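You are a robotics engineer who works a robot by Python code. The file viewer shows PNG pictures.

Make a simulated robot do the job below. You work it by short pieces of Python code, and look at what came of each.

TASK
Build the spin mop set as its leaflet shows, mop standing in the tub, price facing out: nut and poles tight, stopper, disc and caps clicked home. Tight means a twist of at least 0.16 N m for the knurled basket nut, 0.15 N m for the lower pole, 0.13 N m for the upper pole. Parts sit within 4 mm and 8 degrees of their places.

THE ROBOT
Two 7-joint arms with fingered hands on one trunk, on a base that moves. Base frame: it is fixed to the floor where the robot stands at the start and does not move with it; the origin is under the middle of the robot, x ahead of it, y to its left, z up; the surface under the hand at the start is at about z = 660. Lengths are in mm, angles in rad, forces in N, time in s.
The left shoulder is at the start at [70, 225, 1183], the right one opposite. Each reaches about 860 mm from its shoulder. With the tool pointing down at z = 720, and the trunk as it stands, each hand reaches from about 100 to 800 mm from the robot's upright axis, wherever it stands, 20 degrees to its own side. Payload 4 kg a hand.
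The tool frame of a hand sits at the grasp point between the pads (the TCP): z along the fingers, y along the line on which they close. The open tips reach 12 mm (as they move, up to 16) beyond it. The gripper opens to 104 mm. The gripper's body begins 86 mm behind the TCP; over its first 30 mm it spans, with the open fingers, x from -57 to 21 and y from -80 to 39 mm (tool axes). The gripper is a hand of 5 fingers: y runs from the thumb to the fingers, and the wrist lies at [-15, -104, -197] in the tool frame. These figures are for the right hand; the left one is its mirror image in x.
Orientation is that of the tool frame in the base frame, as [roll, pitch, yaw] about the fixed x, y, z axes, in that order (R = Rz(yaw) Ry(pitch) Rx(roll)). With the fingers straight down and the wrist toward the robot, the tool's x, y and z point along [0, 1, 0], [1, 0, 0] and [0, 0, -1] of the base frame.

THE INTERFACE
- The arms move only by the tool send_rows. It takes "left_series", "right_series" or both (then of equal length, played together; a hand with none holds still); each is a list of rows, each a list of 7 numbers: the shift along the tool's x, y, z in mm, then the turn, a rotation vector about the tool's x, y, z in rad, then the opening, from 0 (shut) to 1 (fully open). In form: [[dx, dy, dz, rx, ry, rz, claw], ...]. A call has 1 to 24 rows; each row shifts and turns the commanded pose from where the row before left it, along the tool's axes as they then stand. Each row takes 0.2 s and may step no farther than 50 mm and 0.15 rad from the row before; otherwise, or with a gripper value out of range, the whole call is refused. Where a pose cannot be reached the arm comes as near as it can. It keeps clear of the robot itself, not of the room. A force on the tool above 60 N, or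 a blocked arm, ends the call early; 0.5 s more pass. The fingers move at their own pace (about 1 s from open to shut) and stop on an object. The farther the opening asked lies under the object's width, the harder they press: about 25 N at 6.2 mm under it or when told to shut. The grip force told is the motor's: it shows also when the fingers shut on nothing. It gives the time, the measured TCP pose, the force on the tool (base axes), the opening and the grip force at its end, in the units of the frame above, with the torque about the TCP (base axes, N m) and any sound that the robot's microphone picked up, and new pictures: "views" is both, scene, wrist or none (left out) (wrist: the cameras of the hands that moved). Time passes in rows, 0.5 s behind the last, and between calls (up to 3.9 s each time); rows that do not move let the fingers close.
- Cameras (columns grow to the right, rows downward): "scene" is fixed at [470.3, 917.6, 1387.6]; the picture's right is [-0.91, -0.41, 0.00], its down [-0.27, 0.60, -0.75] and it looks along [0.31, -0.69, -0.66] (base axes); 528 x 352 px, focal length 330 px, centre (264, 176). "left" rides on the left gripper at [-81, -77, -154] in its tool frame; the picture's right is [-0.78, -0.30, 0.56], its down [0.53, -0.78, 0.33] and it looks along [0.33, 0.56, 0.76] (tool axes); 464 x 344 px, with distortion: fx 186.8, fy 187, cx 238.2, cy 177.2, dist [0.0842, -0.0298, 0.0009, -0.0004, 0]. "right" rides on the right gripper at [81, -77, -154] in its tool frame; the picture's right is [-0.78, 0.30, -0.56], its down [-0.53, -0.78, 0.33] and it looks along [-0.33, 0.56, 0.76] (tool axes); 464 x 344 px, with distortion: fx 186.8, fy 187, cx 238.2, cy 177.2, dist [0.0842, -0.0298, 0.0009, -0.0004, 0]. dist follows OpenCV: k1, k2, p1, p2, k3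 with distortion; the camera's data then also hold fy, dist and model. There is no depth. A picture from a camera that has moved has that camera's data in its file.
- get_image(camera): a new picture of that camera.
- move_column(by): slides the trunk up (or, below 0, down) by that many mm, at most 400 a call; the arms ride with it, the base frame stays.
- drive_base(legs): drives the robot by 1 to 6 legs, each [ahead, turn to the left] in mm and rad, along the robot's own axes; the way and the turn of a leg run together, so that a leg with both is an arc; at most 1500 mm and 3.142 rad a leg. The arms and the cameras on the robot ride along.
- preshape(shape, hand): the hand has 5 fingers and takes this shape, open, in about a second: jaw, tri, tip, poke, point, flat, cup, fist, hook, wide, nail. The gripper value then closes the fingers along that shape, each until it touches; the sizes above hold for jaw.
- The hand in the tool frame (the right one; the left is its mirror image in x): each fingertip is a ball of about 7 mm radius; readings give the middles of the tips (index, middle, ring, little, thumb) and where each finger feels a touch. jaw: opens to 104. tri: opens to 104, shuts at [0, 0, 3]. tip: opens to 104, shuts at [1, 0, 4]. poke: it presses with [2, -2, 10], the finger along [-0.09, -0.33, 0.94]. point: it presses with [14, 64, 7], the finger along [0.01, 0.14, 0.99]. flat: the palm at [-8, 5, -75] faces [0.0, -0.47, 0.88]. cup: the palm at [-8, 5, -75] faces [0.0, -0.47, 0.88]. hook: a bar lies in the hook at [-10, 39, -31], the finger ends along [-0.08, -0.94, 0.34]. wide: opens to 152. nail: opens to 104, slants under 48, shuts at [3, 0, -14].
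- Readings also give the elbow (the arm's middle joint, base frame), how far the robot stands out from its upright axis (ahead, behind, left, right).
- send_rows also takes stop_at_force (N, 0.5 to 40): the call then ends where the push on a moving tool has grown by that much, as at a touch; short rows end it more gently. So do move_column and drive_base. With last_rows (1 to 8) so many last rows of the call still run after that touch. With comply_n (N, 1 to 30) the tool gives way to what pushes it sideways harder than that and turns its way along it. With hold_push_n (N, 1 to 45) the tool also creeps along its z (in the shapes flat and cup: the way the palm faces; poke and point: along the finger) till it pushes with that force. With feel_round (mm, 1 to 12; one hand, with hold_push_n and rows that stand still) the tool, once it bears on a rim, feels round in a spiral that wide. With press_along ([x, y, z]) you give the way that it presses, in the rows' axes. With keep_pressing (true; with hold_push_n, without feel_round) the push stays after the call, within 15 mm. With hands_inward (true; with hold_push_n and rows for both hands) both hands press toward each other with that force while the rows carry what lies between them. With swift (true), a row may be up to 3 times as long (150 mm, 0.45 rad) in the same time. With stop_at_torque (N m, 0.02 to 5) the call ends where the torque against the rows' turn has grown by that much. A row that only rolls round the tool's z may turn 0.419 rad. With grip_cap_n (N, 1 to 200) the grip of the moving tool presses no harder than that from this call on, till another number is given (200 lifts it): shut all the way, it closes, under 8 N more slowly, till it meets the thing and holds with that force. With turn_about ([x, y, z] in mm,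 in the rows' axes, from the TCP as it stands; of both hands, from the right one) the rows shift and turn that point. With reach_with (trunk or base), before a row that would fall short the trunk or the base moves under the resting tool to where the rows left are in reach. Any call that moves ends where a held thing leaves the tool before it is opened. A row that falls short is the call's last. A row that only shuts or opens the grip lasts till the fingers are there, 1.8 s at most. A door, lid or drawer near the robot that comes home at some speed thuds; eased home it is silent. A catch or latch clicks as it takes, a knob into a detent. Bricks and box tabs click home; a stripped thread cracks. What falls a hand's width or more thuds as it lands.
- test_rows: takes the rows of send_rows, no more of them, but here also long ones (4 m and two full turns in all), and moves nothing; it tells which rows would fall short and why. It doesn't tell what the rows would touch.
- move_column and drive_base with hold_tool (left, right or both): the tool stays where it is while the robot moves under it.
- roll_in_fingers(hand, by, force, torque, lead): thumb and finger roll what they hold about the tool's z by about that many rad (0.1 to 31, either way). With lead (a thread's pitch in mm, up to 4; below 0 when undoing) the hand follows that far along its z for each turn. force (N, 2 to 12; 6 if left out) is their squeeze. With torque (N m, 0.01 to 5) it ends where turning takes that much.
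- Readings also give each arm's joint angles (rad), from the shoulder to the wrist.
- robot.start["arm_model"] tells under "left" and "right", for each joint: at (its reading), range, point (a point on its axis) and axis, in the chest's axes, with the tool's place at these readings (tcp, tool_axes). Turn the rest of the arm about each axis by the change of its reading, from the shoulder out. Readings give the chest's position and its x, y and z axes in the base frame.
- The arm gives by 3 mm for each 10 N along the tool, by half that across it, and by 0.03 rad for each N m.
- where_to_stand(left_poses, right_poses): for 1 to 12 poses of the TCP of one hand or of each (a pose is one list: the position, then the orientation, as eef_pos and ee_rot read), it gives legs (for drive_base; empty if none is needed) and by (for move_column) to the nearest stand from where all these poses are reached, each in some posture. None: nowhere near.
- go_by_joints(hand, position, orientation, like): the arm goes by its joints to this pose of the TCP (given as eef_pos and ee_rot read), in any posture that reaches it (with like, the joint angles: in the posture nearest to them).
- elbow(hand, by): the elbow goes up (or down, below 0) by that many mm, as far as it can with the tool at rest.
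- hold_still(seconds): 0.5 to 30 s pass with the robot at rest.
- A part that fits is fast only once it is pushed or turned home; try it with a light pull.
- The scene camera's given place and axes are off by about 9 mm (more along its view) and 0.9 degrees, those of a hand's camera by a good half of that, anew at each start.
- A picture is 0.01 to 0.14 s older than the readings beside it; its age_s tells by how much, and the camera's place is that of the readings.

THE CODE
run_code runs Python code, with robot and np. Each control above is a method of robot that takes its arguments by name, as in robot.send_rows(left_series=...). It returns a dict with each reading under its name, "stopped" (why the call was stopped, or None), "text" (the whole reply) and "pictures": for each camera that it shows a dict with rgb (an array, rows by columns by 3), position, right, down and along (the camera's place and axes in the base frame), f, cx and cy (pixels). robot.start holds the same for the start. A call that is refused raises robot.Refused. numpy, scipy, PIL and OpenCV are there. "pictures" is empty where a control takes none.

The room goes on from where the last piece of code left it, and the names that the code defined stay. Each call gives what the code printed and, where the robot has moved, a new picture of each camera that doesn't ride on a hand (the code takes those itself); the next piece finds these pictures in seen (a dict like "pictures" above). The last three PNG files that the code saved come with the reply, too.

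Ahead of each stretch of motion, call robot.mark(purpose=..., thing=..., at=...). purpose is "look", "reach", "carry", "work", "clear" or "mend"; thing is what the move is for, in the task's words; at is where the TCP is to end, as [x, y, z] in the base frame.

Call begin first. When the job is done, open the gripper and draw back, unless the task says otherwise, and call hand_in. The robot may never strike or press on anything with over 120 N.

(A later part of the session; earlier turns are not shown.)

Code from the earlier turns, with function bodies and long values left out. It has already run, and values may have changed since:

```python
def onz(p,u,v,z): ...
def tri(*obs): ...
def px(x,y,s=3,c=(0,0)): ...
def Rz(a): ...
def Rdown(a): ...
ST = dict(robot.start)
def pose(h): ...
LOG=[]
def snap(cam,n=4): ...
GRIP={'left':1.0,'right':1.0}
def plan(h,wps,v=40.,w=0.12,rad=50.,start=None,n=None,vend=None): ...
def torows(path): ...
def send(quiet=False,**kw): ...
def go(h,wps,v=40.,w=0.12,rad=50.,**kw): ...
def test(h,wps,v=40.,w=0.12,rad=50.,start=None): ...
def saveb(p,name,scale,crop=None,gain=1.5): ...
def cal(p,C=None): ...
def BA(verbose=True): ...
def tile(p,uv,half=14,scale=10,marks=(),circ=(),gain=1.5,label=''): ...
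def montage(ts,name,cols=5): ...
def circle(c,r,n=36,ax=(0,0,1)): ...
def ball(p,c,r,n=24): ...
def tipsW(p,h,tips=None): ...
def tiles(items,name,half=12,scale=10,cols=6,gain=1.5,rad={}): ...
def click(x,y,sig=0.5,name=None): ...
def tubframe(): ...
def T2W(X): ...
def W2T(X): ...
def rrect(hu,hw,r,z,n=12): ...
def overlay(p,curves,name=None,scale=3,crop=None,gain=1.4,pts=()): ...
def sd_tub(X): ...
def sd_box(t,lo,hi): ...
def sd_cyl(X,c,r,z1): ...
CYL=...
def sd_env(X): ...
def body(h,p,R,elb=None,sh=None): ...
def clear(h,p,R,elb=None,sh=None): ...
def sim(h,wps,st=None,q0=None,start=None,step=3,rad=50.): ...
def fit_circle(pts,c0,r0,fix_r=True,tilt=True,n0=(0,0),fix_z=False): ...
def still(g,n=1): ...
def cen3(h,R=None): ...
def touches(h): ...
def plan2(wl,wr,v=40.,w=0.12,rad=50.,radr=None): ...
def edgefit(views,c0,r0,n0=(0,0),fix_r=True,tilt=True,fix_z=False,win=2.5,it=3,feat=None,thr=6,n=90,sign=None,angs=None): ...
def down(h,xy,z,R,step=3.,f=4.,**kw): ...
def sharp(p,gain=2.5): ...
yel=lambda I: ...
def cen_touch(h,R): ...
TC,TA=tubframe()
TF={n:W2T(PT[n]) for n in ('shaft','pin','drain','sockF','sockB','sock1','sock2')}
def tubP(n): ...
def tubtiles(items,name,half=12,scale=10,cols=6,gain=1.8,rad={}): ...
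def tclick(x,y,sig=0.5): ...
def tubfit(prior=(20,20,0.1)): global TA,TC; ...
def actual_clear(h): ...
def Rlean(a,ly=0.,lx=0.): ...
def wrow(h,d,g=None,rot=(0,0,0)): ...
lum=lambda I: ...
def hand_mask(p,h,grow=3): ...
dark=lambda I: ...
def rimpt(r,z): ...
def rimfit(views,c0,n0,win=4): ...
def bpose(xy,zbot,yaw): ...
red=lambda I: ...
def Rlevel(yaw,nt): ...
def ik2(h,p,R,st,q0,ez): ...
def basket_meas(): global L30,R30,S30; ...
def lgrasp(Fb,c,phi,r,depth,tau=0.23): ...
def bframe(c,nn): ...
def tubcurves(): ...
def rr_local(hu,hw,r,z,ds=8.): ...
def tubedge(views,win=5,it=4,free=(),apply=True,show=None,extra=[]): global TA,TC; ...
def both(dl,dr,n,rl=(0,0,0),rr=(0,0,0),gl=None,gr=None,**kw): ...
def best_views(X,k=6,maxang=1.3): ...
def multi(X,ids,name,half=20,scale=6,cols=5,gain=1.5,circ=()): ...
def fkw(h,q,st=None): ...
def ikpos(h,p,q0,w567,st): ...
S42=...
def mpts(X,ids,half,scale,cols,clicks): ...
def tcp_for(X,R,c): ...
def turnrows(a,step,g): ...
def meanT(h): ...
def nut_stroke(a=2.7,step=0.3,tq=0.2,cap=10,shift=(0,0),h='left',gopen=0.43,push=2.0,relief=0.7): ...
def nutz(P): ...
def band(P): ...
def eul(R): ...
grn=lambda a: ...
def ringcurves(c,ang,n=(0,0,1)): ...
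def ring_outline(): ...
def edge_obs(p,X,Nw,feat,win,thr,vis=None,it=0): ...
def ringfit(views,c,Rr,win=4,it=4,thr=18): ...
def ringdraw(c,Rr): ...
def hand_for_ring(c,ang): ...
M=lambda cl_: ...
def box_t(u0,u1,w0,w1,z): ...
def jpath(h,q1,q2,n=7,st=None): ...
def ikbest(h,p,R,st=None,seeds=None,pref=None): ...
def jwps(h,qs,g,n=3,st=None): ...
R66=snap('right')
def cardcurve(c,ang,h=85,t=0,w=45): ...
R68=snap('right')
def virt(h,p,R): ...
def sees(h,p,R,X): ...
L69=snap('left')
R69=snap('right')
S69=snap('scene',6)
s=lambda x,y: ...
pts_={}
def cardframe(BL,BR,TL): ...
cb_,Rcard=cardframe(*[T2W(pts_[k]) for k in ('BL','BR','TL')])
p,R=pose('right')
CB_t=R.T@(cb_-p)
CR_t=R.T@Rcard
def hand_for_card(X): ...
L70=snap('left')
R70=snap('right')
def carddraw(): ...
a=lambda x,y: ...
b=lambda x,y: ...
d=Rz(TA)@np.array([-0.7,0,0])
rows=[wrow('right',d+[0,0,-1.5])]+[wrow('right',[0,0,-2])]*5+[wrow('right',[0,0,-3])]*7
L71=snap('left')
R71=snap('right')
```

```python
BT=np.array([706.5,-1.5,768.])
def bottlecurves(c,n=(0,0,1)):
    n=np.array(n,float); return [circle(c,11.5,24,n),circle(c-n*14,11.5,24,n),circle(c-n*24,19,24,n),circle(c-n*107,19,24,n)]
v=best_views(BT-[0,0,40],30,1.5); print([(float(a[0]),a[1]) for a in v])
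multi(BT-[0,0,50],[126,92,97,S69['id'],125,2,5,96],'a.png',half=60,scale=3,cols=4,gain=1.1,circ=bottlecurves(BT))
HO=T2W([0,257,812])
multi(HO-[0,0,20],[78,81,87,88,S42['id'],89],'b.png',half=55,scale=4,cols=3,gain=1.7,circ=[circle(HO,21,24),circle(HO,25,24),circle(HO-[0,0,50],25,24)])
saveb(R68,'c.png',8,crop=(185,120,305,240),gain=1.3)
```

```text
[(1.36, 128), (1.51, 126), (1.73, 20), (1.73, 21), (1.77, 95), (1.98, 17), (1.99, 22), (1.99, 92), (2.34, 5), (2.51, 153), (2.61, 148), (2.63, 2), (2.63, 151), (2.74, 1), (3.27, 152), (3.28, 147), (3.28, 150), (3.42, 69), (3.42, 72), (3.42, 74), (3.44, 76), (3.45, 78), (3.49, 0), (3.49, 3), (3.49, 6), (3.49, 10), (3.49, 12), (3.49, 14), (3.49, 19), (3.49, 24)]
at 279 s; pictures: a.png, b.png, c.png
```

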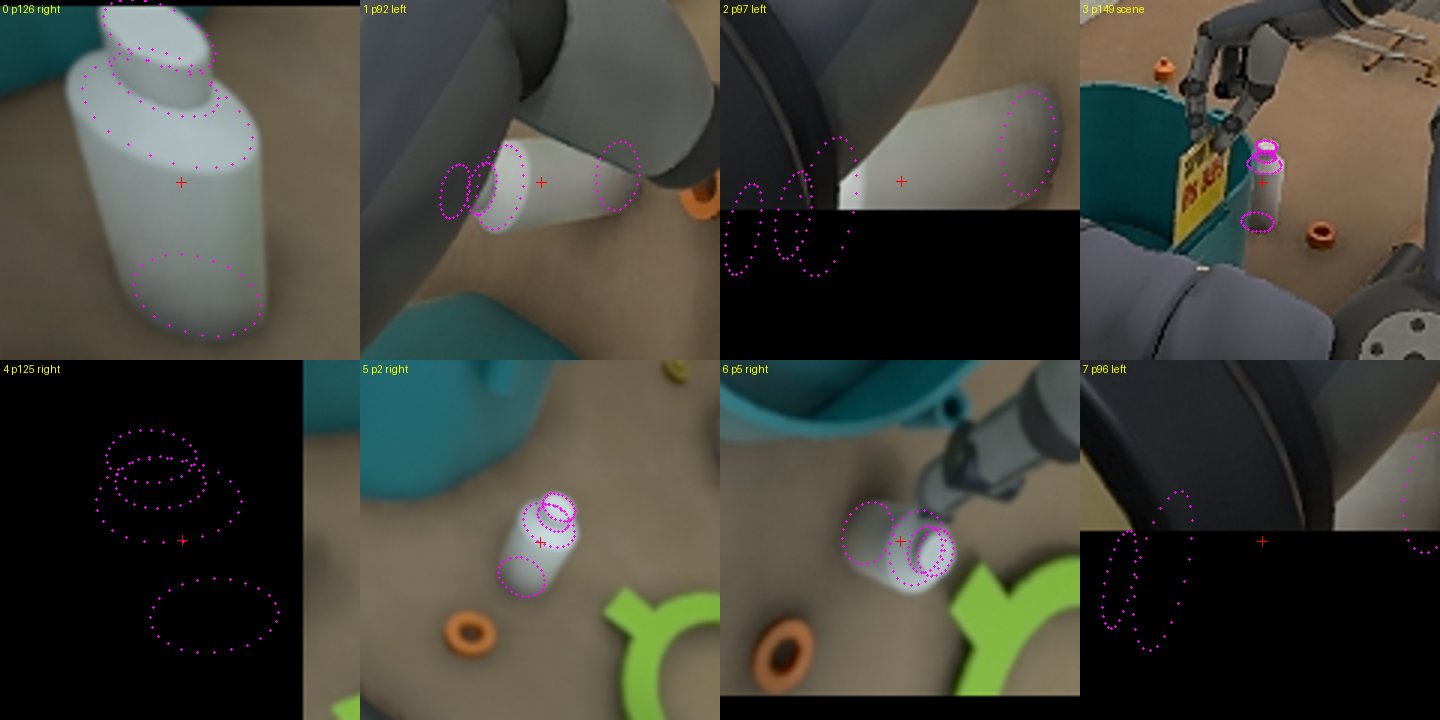

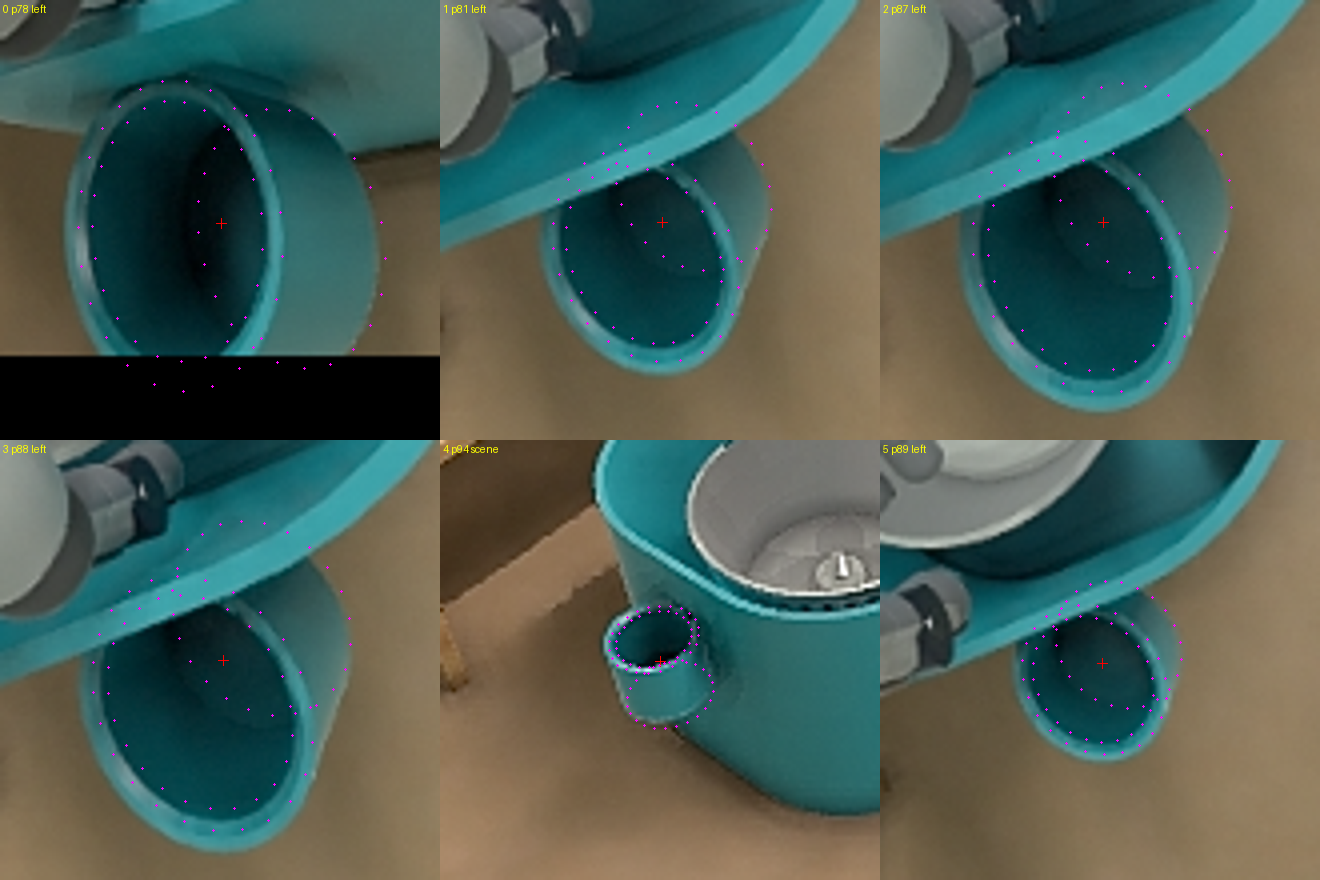

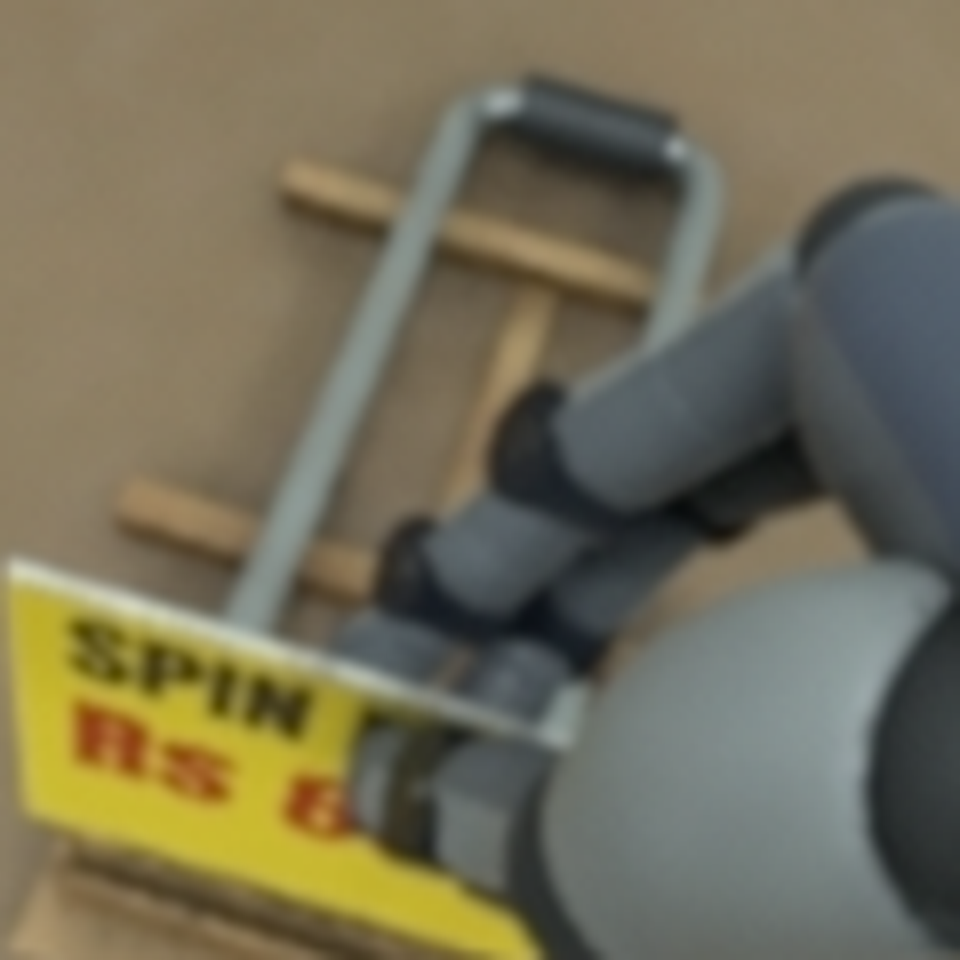

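```python
teal=lambda a:a[...,2]-a[...,0]
Vh=[LOG[i] for i in (78,81,87,88,89)]
c=edgefit(Vh,T2W([0,258.5,813]),22.7,fix_r=False,tilt=False,feat=lambda a:-a[...,1],thr=12,win=3); print(c,W2T(c[0]))
TF['holder']=W2T(c[0])
UH=np.array([710,-495,678.])
def ucurves(e1,e2,t1,t2): return [np.linspace(e1,t1,20),np.linspace(e2,t2,20),np.linspace(t1,t2,8)]
idsU=[93,R66['id'],R68['id'],92,97,103,S69['id'],125]
print(idsU)
multi(UH,idsU,'a.png',half=60,scale=4,cols=3,gain=1.4)
```

```text
(array([877.09, 553.6 , 812.69]), array([0., 0., 1.]), np.float64(22.211464463043328), np.float64(0.9731999390466983), [44, 52, 65, 51, 70]) [  0.48 257.   812.69]
[93, 143, 145, 92, 97, 103, 149, 125]
at 279 s; pictures: a.png
```

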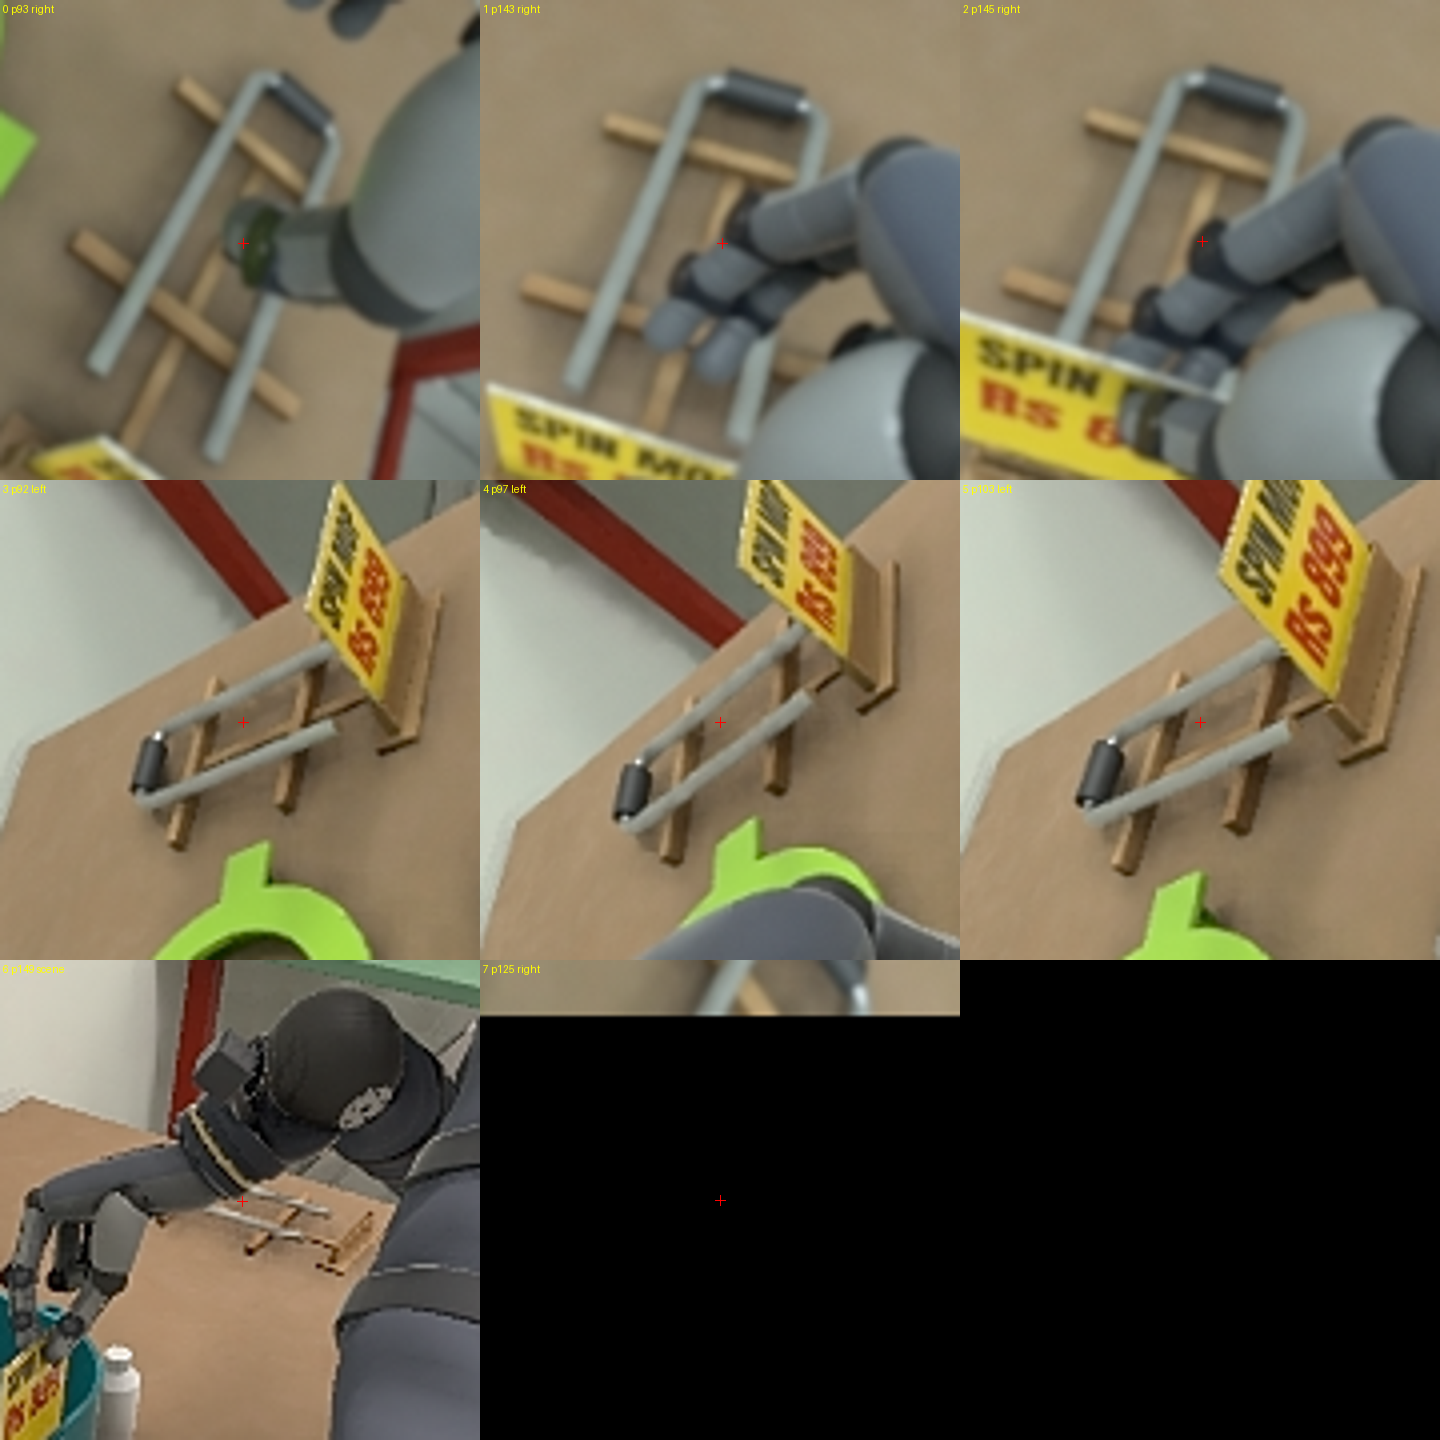

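```python
M=lambda cl_: mpts(UH,idsU,60,4,3,cl_)
E1=tri(*M([(97,374),(574,390),(337,726),(812,696),(1290,732)])); print('E1',E1)
E2=tri(*M([(214,460),(737,443),(328,1213)])); print('E2',E2)
G=tri(*M([(301,101),(765,92),(1245,90),(149,767),(632,792),(1100,773)])); print('G',G)
print('stickN',tri(*M([(77,238),(526,283),(285,800),(776,783),(1238,821)]))); print('stickF',tri(*M([(181,84),(608,122),(177,838),(672,853),(1125,863)])))
for z in (678,681): print([onz(*o,z).round(1) for o in M([(97,374),(214,460),(240,108),(325,165),(574,390),(737,443),(690,110),(817,150)])])
```

```text
E1 (array([ 626.99, -437.16,  676.64]), array([1.05, 0.66, 0.72, 0.51, 2.72]))
E2 (array([ 612.81, -505.52,  679.05]), array([1.09, 1.67, 2.67]))
G (array([ 813.05, -512.81,  680.46]), array([2.58, 1.62, 1.46, 1.49, 2.09, 1.35]))
stickN (array([ 675.98, -408.3 ,  669.61]), array([2.62, 2.87, 2.34, 2.45, 1.42]))
stickF (array([ 782.54, -431.85,  670.06]), array([3.37, 3.18, 2.26, 3.18, 1.54]))
[array([ 625.7, -437.1,  678. ]), array([ 612. , -506.3,  678. ]), array([ 786.9, -469.7,  678. ]), array([ 782.2, -540.1,  678. ]), array([ 625.8, -437.7,  678. ]), array([ 611.5, -505.2,  678. ]), array([ 796.2, -473.6,  678. ]), array([ 779.3, -542.4,  678. ])]
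[array([ 624.9, -436. ,  681. ]), array([ 611.3, -504.6,  681. ]), array([ 784.7, -468.3,  681. ]), array([ 780.1, -538. ,  681. ]), array([ 624.4, -437.9,  681. ]), array([ 610.2, -504.7,  681. ]), array([ 792.9, -473.4,  681. ]), array([ 776.3, -541.5,  681. ])]
at 279 s; pictures: none, as the robot has not moved
```

```python
CYL['card']=(T2W([-131,-58,0]),47,911); CYL['ring']=(tubP('shaft'),115,857); CYL['holder']=(tubP('holder'),27,814); CYL['cstand']=(np.array([577,-462]),52,690)
UE=np.array([618.9,-471.4,678.]); UA=-0.205; eu=np.array([np.cos(UA),np.sin(UA),0])
RU=Rdown(UA-np.pi/2); pu=UE+115*eu+[0,0,0.5]
p,R=pose('right')
wr=[(p+[0,0,30],R,0.25),([790,60,955],Rlean(-0.3,0.3,0),0.5),([840,-200,890],Rlean(-0.9,0.1,0),0.8),(pu+[10,20,110],RU,0.95),(pu+[0,0,50],RU,0.95),(pu,RU,0.95)]
qU=sim('right',wr,step=4); test('right',wr)
RB=Rdown(-0.6); pb_=tcp_for(BT-[0,0,6.5],RB,[-0.6,-0.5,3.5])
wl=[([815,260,950],Rlean(-1.3,0,-0.2),0.4),([770,60,930],Rdown(-0.9),0.36),(pb_+[0,0,100],RB,0.36),(pb_+[0,0,25],RB,0.36),(pb_,RB,0.36)]
qB=sim('left',wl,step=3); test('left',wl)
```

```text
[681. 261. 902.] e=0 [ 0.11 -0.   -1.26  1.98 -0.55 -1.58  1.58] elb [474. -82. 956.] [(9, 'palm', 'card'), (71, 'palm', 'tub')]
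[730. 171. 943.] e=0 [ 0.19  0.14 -1.05  2.21 -0.35 -1.7   1.39] elb [ 503. -131.  962.] [(96, 'palm', 'card'), (117, 'palm', 'tub')]
[795.  33. 947.] e=0 [ 0.23  0.41 -0.72  2.28 -0.03 -1.69  1.27] elb [ 517. -220.  987.] [(138, 'palm', 'tub'), (211, 'palm', 'bottle')]
[ 824. -115.  911.] e=0 [ 0.15  0.58 -0.48  2.16  0.02 -1.67  1.35] elb [ 489. -275. 1008.] [(205, 'palm', 'tub'), (222, 'palm', 'bottle')]
[ 819. -259.  868.] e=0 [ 0.04  0.68 -0.27  1.96  0.04 -1.63  1.48] elb [ 461. -304. 1024.] [(237, 'palm', 'table'), (265, 'cam', 'tub')]
[ 770. -396.  818.] e=0 [-0.06  0.71 -0.05  1.69  0.07 -1.58  1.65] elb [ 435. -316. 1032.] [(187, 'palm', 'table'), (197, 'palm', 'cstand')]
[ 732. -494.  721.] e=0 [ 0.03  0.67 -0.02  1.16  0.03 -1.31  1.73] elb [ 459. -306. 1025.] [(91, 'palm', 'table'), (96, 'palm', 'cstand')]
[ 731. -495.  678.] e=0 [ 0.11  0.62 -0.07  0.96 -0.02 -1.17  1.75] elb [ 480. -291. 1017.] [(48, 'palm', 'table'), (68, 'palm', 'cstand')]
every row is in reach
right fingertips at the last pose, as now bent (base frame): [[739.0, -504.0, 674.0], [722.0, -502.0, 674.0], [708.0, -487.0, 744.0], [697.0, -483.0, 749.0], [733.0, -491.0, 675.0]]
[773. 414. 914.] e=0 [ 0.11  0.96 -0.23  1.61  1.95 -1.34 -1.49] elb [ 470.  615. 1093.] [(86, 'palm', 'ring'), (107, 'palm', 'tub')]
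[797. 328. 934.] e=0 [ 0.23  0.87 -0.37  1.83  1.68 -1.17 -1.07] elb [ 497.  597. 1076.] [(93, 'palm', 'card'), (107, 'palm', 'ring')]
[805. 214. 945.] e=0 [ 0.37  0.64 -0.57  2.01  1.14 -1.18 -0.47] elb [ 545.  537. 1037.] [(102, 'palm', 'card'), (137, 'palm', 'ring')]
[779.  99. 934.] e=0 [ 0.4   0.3  -0.79  2.04  0.55 -1.38  0.02] elb [567. 431. 995.] [(96, 'fore', 'card'), (118, 'palm', 'tub')]
[724.  15. 880.] e=0 [ 0.24  0.05 -1.01  1.93 -0.   -1.41  0.39] elb [518. 349. 965.] [(75, 'fore', 'card'), (78, 'palm', 'tub')]
[707.  -1. 776.] e=0 [ 0.13  0.04 -1.08  1.66 -0.18 -1.12  0.55] elb [483. 344. 957.] [(36, 'palm', 'tub'), (38, 'palm', 'bottle')]
[707.  -1. 765.] e=0 [ 0.13  0.04 -1.08  1.62 -0.19 -1.09  0.55] elb [482. 344. 957.] [(27, 'palm', 'bottle'), (32, 'palm', 'tub')]
every row is in reach
left fingertips at the last pose, as now bent (base frame): [[728.0, -27.0, 760.0], [739.0, -13.0, 760.0], [715.0, 23.0, 819.0], [721.0, 32.0, 826.0], [679.0, 17.0, 761.0]]
at 279 s; pictures: scene
```

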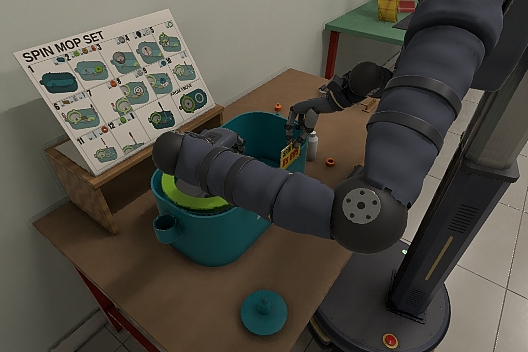

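```python
robot.mark(purpose='clear',thing='price card',at=[681,261,935])
r=send(right=[wrow('right',[0,0,0.6],0.15),wrow('right',[0,0,0.6],0.25)],quiet=True)
p,R=pose('right')
wr=[(p+[0,0,30],R,0.25),([790,60,955],Rlean(-0.3,0.3,0),0.5),([840,-200,890],Rlean(-0.9,0.1,0),0.8),(pu+[10,20,120],RU,0.95),(pu+[0,0,60],RU,0.95)]
wl=wl[:-1]
rr=torows(plan('right',wr,rad=35)); rl=torows(plan('left',wl,rad=40,n=max(len(rr)-4,len(plan('left',wl))-1)))
rl=still(GRIP['left'],5)+rl; rr=rr+still(0.95,len(rl)-len(rr)); print(len(rl),len(rr))
robot.mark(purpose='reach',thing='bottle (left hand) and U-handle (right hand)',at=pb_.round().tolist())
r=send(left=rl,right=rr)
L72=snap('left'); R72=snap('right'); S72=snap('scene')
def bottlecurves(c,n=(0,0,1)):
    n=np.array(n,float); return [circle(c,11,24,n),circle(c-n*13,11,24,n),circle(c-n*24,20.5,24,n),circle(c-n*107,20.5,24,n)]
overlay(L72,bottlecurves(BT),'a.png',10,gain=1.1,crop=(210,170,330,270))
ev=np.array([-np.sin(UA),np.cos(UA),0])
overlay(R72,[np.linspace(UE+s_*35*ev,UE+s_*35*ev+198*eu,20) for s_ in (1,-1)],'b.png',3,gain=1.3)
saveb(S72,'c.png',6,gain=1.3,crop=(140,90,340,280))
```

```text
25 25
t=288.1 stopped=None
 left p=[707.   -1.4 788.3] yaw=-0.602 z=[0.0, -0.0, -1.0] F=[-0.2, 0.1, -0.3] T=[0.07, -0.01, -0.02] gap=38.3 gf=0.0 elbow=[497.7, 349.4, 964.0] q=[0.18, 0.06, -1.12, 1.7, -0.16, -1.17, 0.58]
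 right p=[ 730.7 -495.1  740.4] yaw=-1.772 z=[0.001, -0.002, -1.0] F=[0.1, -0.4, -0.6] T=[0.03, 0.0, -0.01] gap=99.2 gf=0.0 elbow=[450.6, -310.3, 1030.0] q=[-0.0, 0.68, 0.01, 1.24, 0.04, -1.36, 1.71]
 left joints allow a turn about the tool's z of: [2.443, -0.524] | right joints allow a turn about the tool's z of: [1.047, -1.396]
at 288 s; pictures: scene, a.png, b.png, c.png
```

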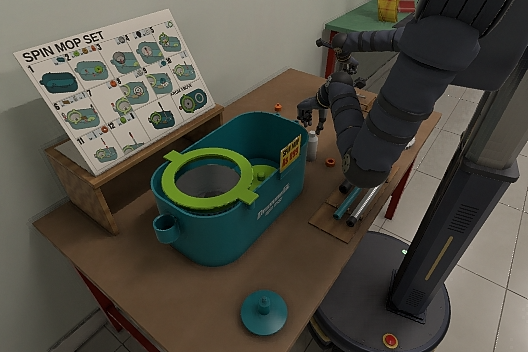

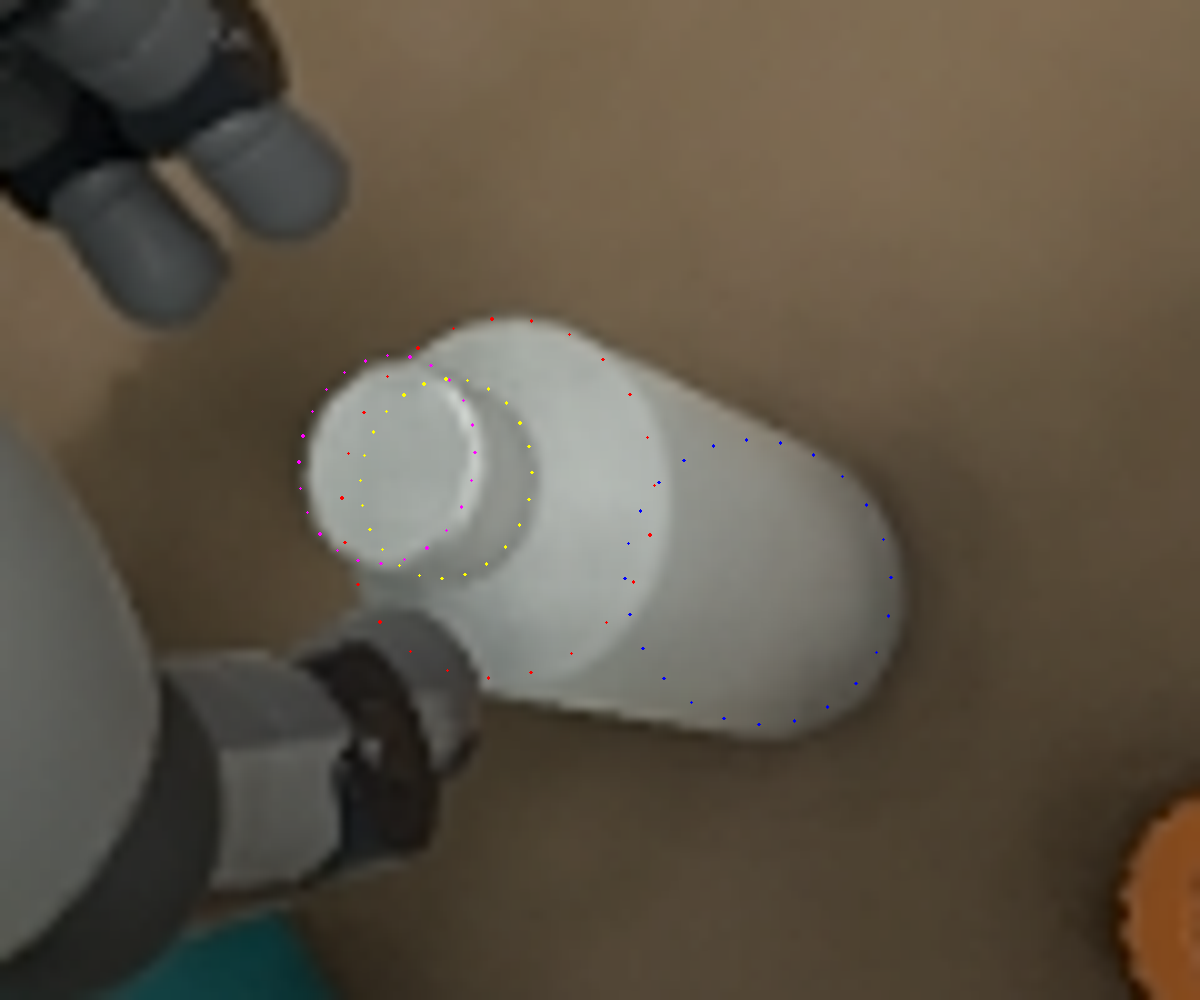

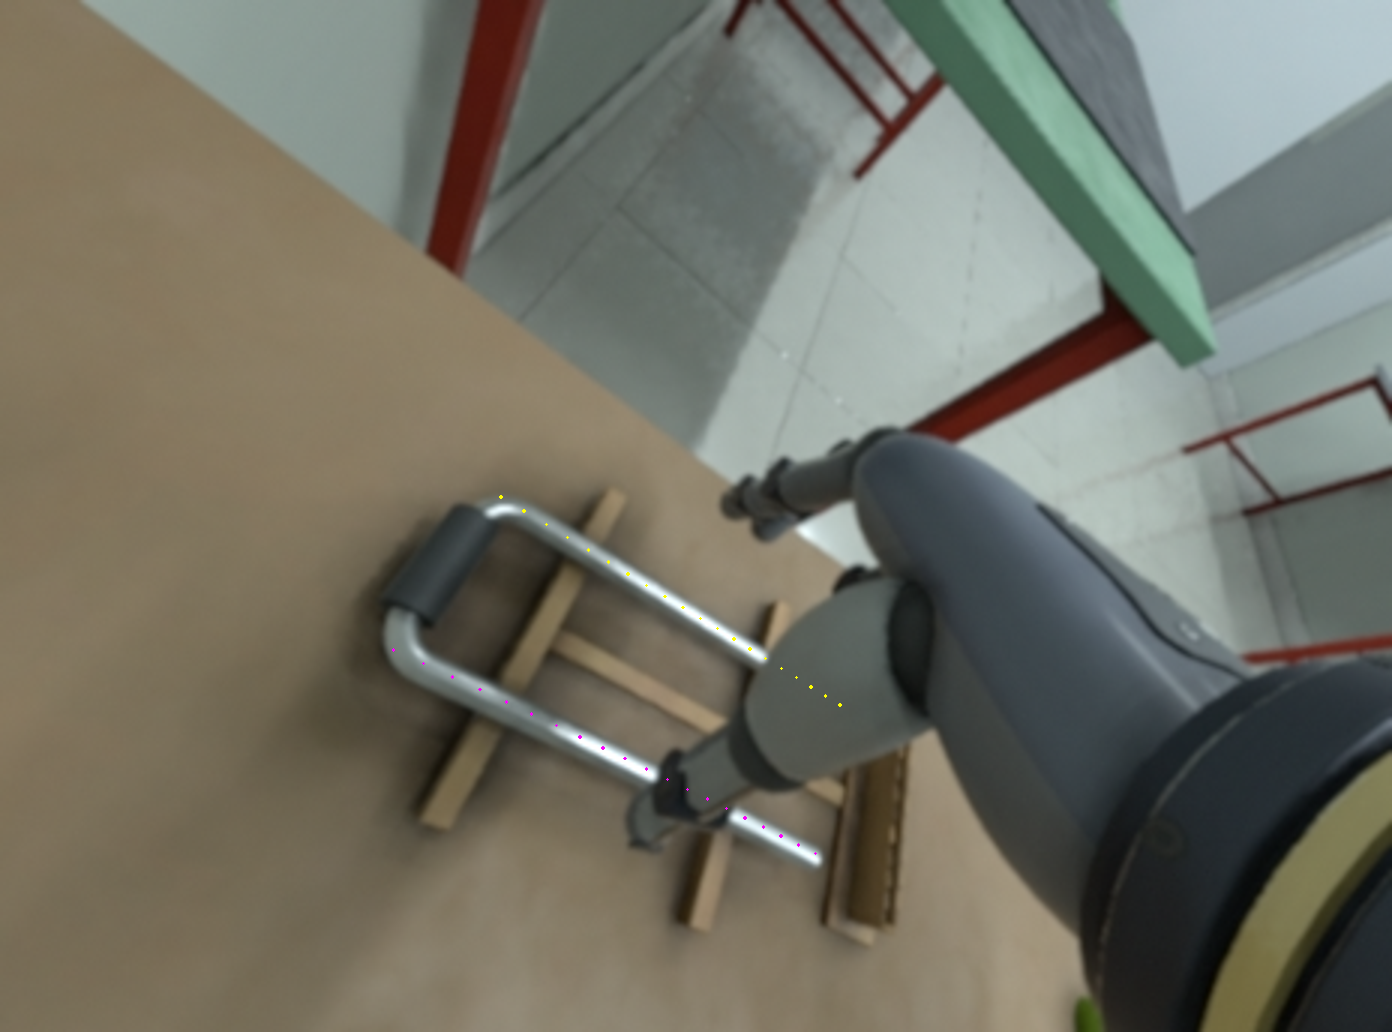

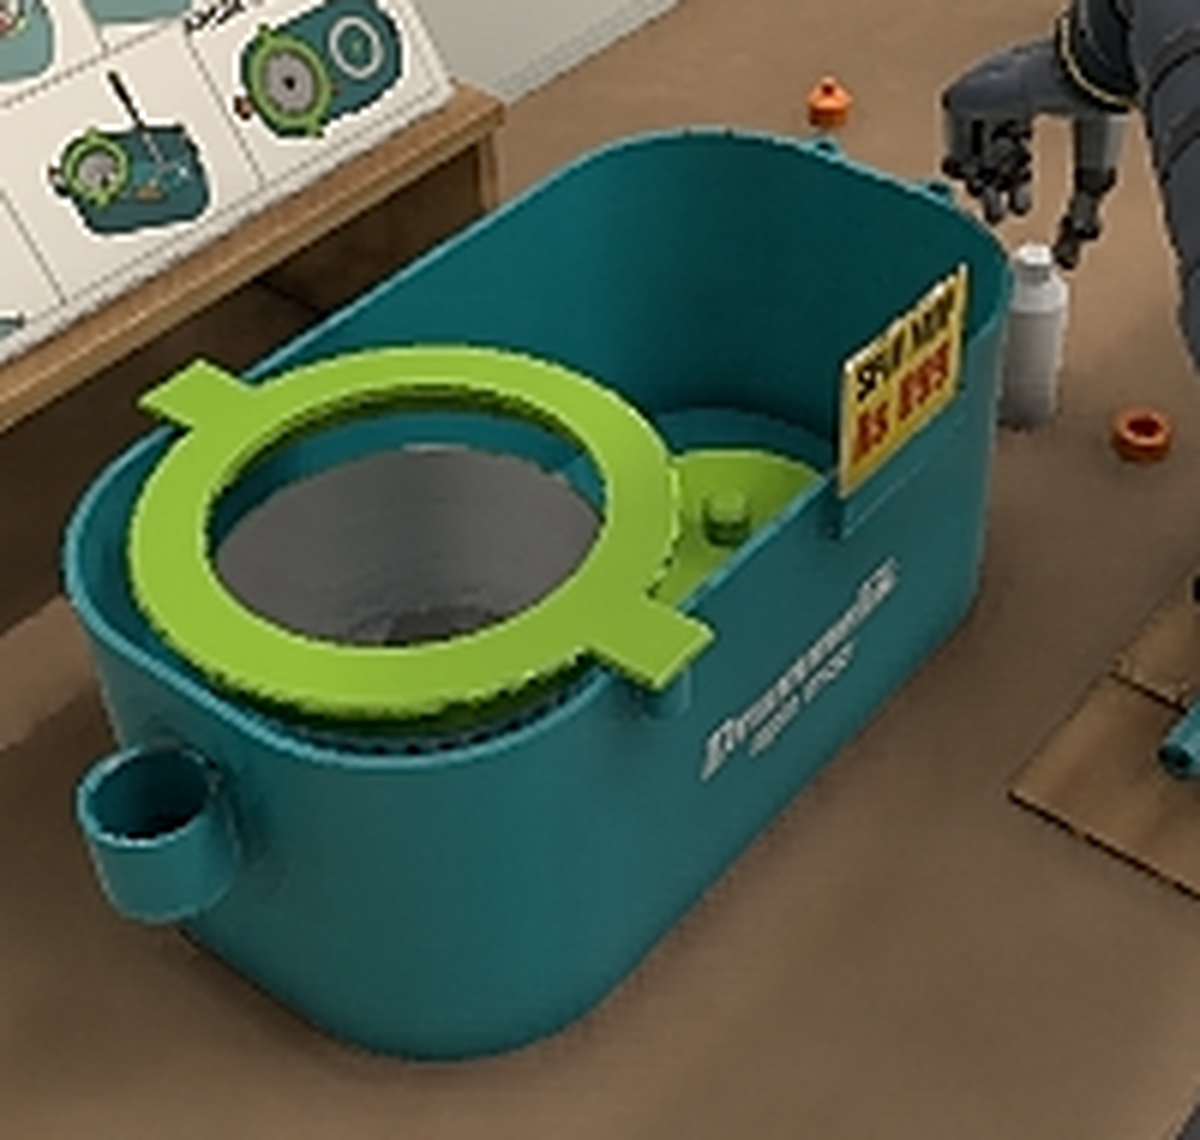

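```python
BT=onz(cal(L72),*px(395,464,10,(210,170)),767.5); print(BT)
pb_=tcp_for(BT-[0,0,6],RB,[-0.6,-0.8,3.5])
r=go('left',[(pb_,RB,0.30)],v=9)
r=send(left=still(0.0,2),grip_cap_n=18); print(ST['left_fingertips'])
L73=snap('left'); p,R=pose('left')
overlay(L73,bottlecurves(BT),'a.png',10,gain=1.1,crop=(200,170,330,270))
BB_t=R.T@(BT-p); print(BB_t)
HO=tubP('holder'); RH=Rdown(-0.2)
wl=[(p+[0,0,150],RB,0),([745,45,985],Rdown(-0.55),0),([830,240,995],Rdown(-0.4),0),([880,480,995],Rdown(-0.25),0),(tcp_for([HO[0],HO[1]+8,975],RH,BB_t),RH,0),(tcp_for([HO[0],HO[1]+2,935],RH,BB_t),RH,0)]
sim('left',wl,step=3); test('left',wl)
```

```text
[705.25  -1.45 767.5 ]
t=289.6 stopped=None
 left p=[707.2  -1.4 765. ] yaw=-0.601 z=[-0.001, -0.0, -1.0] F=[1.0, -1.6, 0.7] T=[0.02, -0.01, 0.02] gap=30.7 gf=0.1 elbow=[490.9, 348.4, 960.3] q=[0.16, 0.06, -1.12, 1.63, -0.17, -1.09, 0.6]
 left joints allow a turn about the tool's z of: [2.443, -0.524]
t=291.6 stopped=None
 left p=[707.3  -1.2 765.4] yaw=-0.601 z=[0.004, -0.0, -1.0] F=[-0.2, 0.4, 4.5] T=[-0.03, -0.07, -0.01] gap=14.3 gf=18.1 elbow=[492.8, 349.0, 958.3] q=[0.16, 0.06, -1.12, 1.63, -0.18, -1.09, 0.6]
 left_touch: [[-7.6, 10.2, 3.3], [4.8, 11.0, 9.8], -, -, [-0.5, -10.2, 3.2]] | left joints allow a turn about the tool's z of: [2.443, -0.524]
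[[-9.2, 13.7, 3.7], [8.7, 13.4, 3.1], [24.3, -5.5, -64.6], [36.9, -6.6, -70.5], [0.2, -14.9, 3.3]]
[-1.36 -1.54 -2.11]
[707.  -1. 765.] e=0 [ 0.16  0.06 -1.12  1.63 -0.18 -1.09  0.6 ] elb [491. 349. 959.] [(27, 'palm', 'bottle'), (32, 'palm', 'tub')]
[707.  -1. 858.] e=0 [ 0.21  0.03 -1.09  1.87 -0.12 -1.38  0.53] elb [507. 340. 962.] [(72, 'palm', 'tub'), (79, 'fore', 'card')]
[735.  33. 964.] e=0 [ 0.33 -0.01 -0.95  2.09  0.   -1.7   0.45] elb [548. 327. 976.] [(68, 'elbow', 'card'), (146, 'elbow', 'tub')]
[784. 135. 990.] e=0 [ 0.37  0.15 -0.69  2.21  0.19 -1.75  0.36] elb [561. 385. 982.] [(90, 'elbow', 'card'), (150, 'elbow', 'tub')]
[829. 245. 995.] e=0 [ 0.35  0.34 -0.4   2.2   0.41 -1.69  0.25] elb [552. 451. 995.] [(134, 'fore', 'card'), (171, 'palm', 'ring')]
[855. 360. 995.] e=0 [ 0.29  0.52 -0.13  2.11  0.62 -1.6   0.11] elb [ 529.  508. 1012.] [(168, 'palm', 'ring'), (184, 'palm', 'card')]
[877. 476. 992.] e=0 [ 0.25  0.64  0.09  1.92  0.78 -1.5  -0.08] elb [ 513.  547. 1034.] [(165, 'palm', 'ring'), (177, 'palm', 'tub')]
[879. 558. 943.] e=0 [ 0.17  0.68  0.2   1.7   0.84 -1.34 -0.27] elb [ 489.  558. 1035.] [(125, 'palm', 'ring'), (131, 'palm', 'tub')]
[879. 557. 933.] e=0 [ 0.15  0.67  0.2   1.69  0.83 -1.32 -0.28] elb [ 487.  555. 1032.] [(114, 'palm', 'ring'), (121, 'palm', 'tub')]
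every row is in reach
left fingertips at the last pose, as now bent (base frame): [[890.0, 545.0, 928.0], [893.0, 562.0, 929.0], [877.0, 582.0, 996.0], [879.0, 594.0, 1002.0], [863.0, 559.0, 930.0]]
at 292 s; pictures: scene, a.png
```

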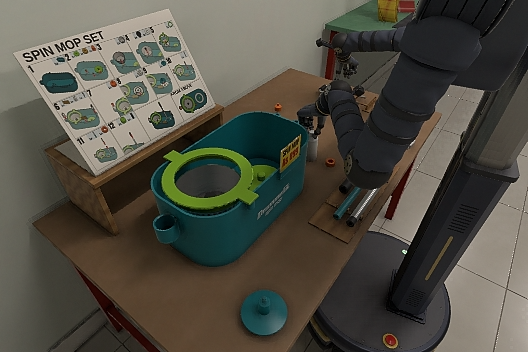

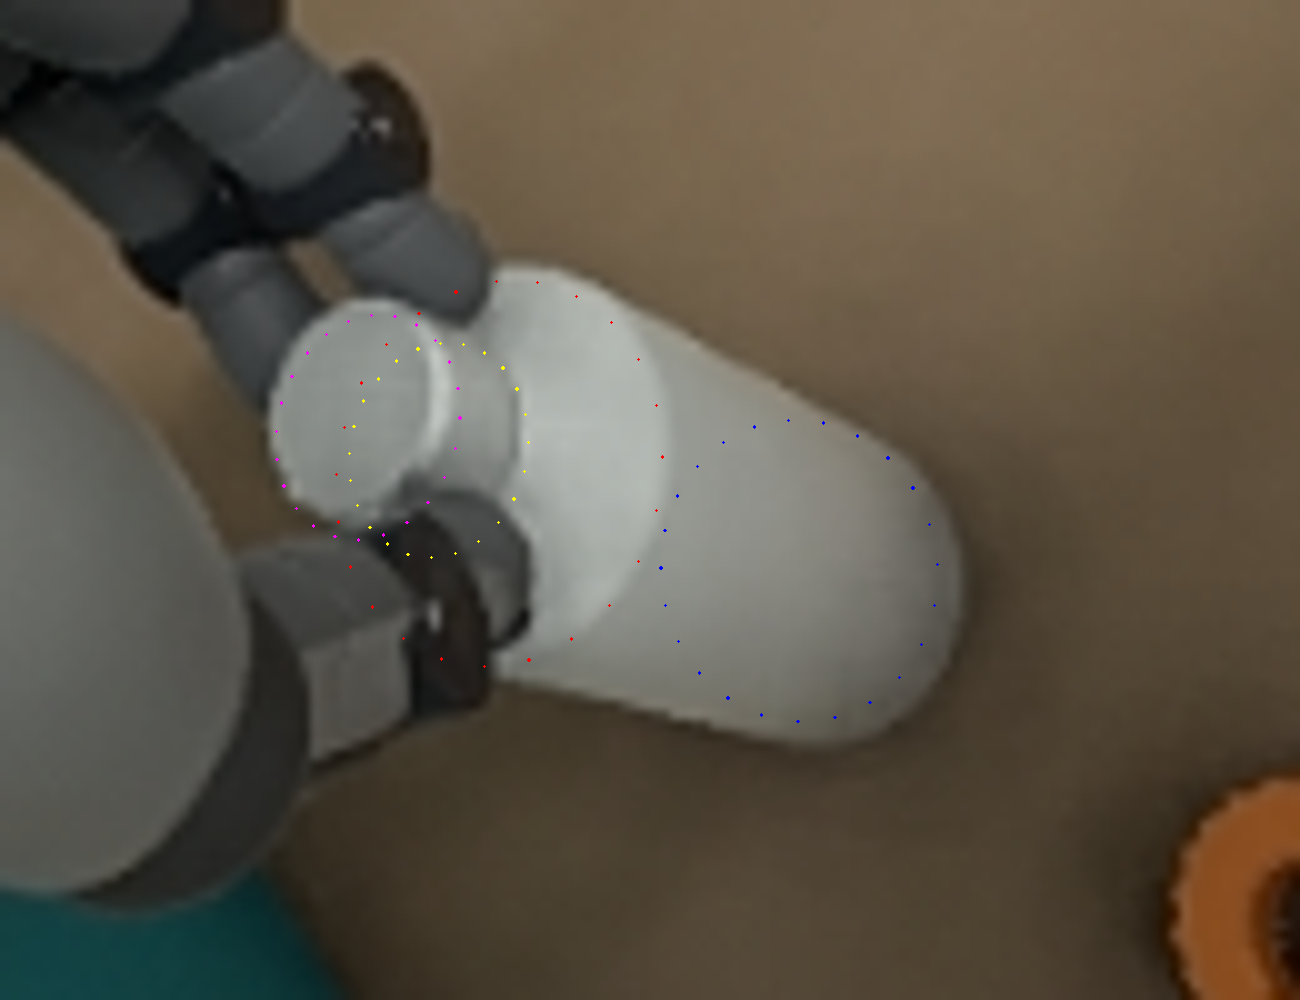

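```python
robot.mark(purpose='carry',thing='bottle',at=[879,555,876])
wl[-1]=(tcp_for([HO[0],HO[1]+3,938],RH,BB_t),RH,0)
r=go('left',wl,v=38,rad=40)
L74=snap('left'); S74=snap('scene',6); p,R=pose('left'); c=p+R@BB_t
overlay(L74,bottlecurves(c)[::3]+[circle(HO,22.2,24),circle(HO,26,24)],'a.png',9,gain=1.3,crop=(200,160,340,290))
overlay(S74,bottlecurves(c)[::3]+[circle(HO,22.2,24),circle(HO,26,24)],'b.png',14,gain=1.3,crop=(130,170,195,255))
```

```text
t=297.4 stopped=None
 left p=[878.4 555.9 936.4] yaw=-0.199 z=[-0.004, -0.001, -1.0] F=[0.9, 0.0, -0.4] T=[0.0, 0.02, -0.01] gap=13.8 gf=18.1 elbow=[470.4, 627.9, 1111.2] q=[0.13, 1.01, -0.1, 1.7, 1.05, -1.04, -0.04]
 left_touch: [[-6.9, 9.6, 3.9], [5.3, 10.5, 4.8], -, -, [0.2, -9.7, 3.4]] | left joints allow a turn about the tool's z of: [2.793, -1.745]
at 297 s; pictures: scene, a.png, b.png
```

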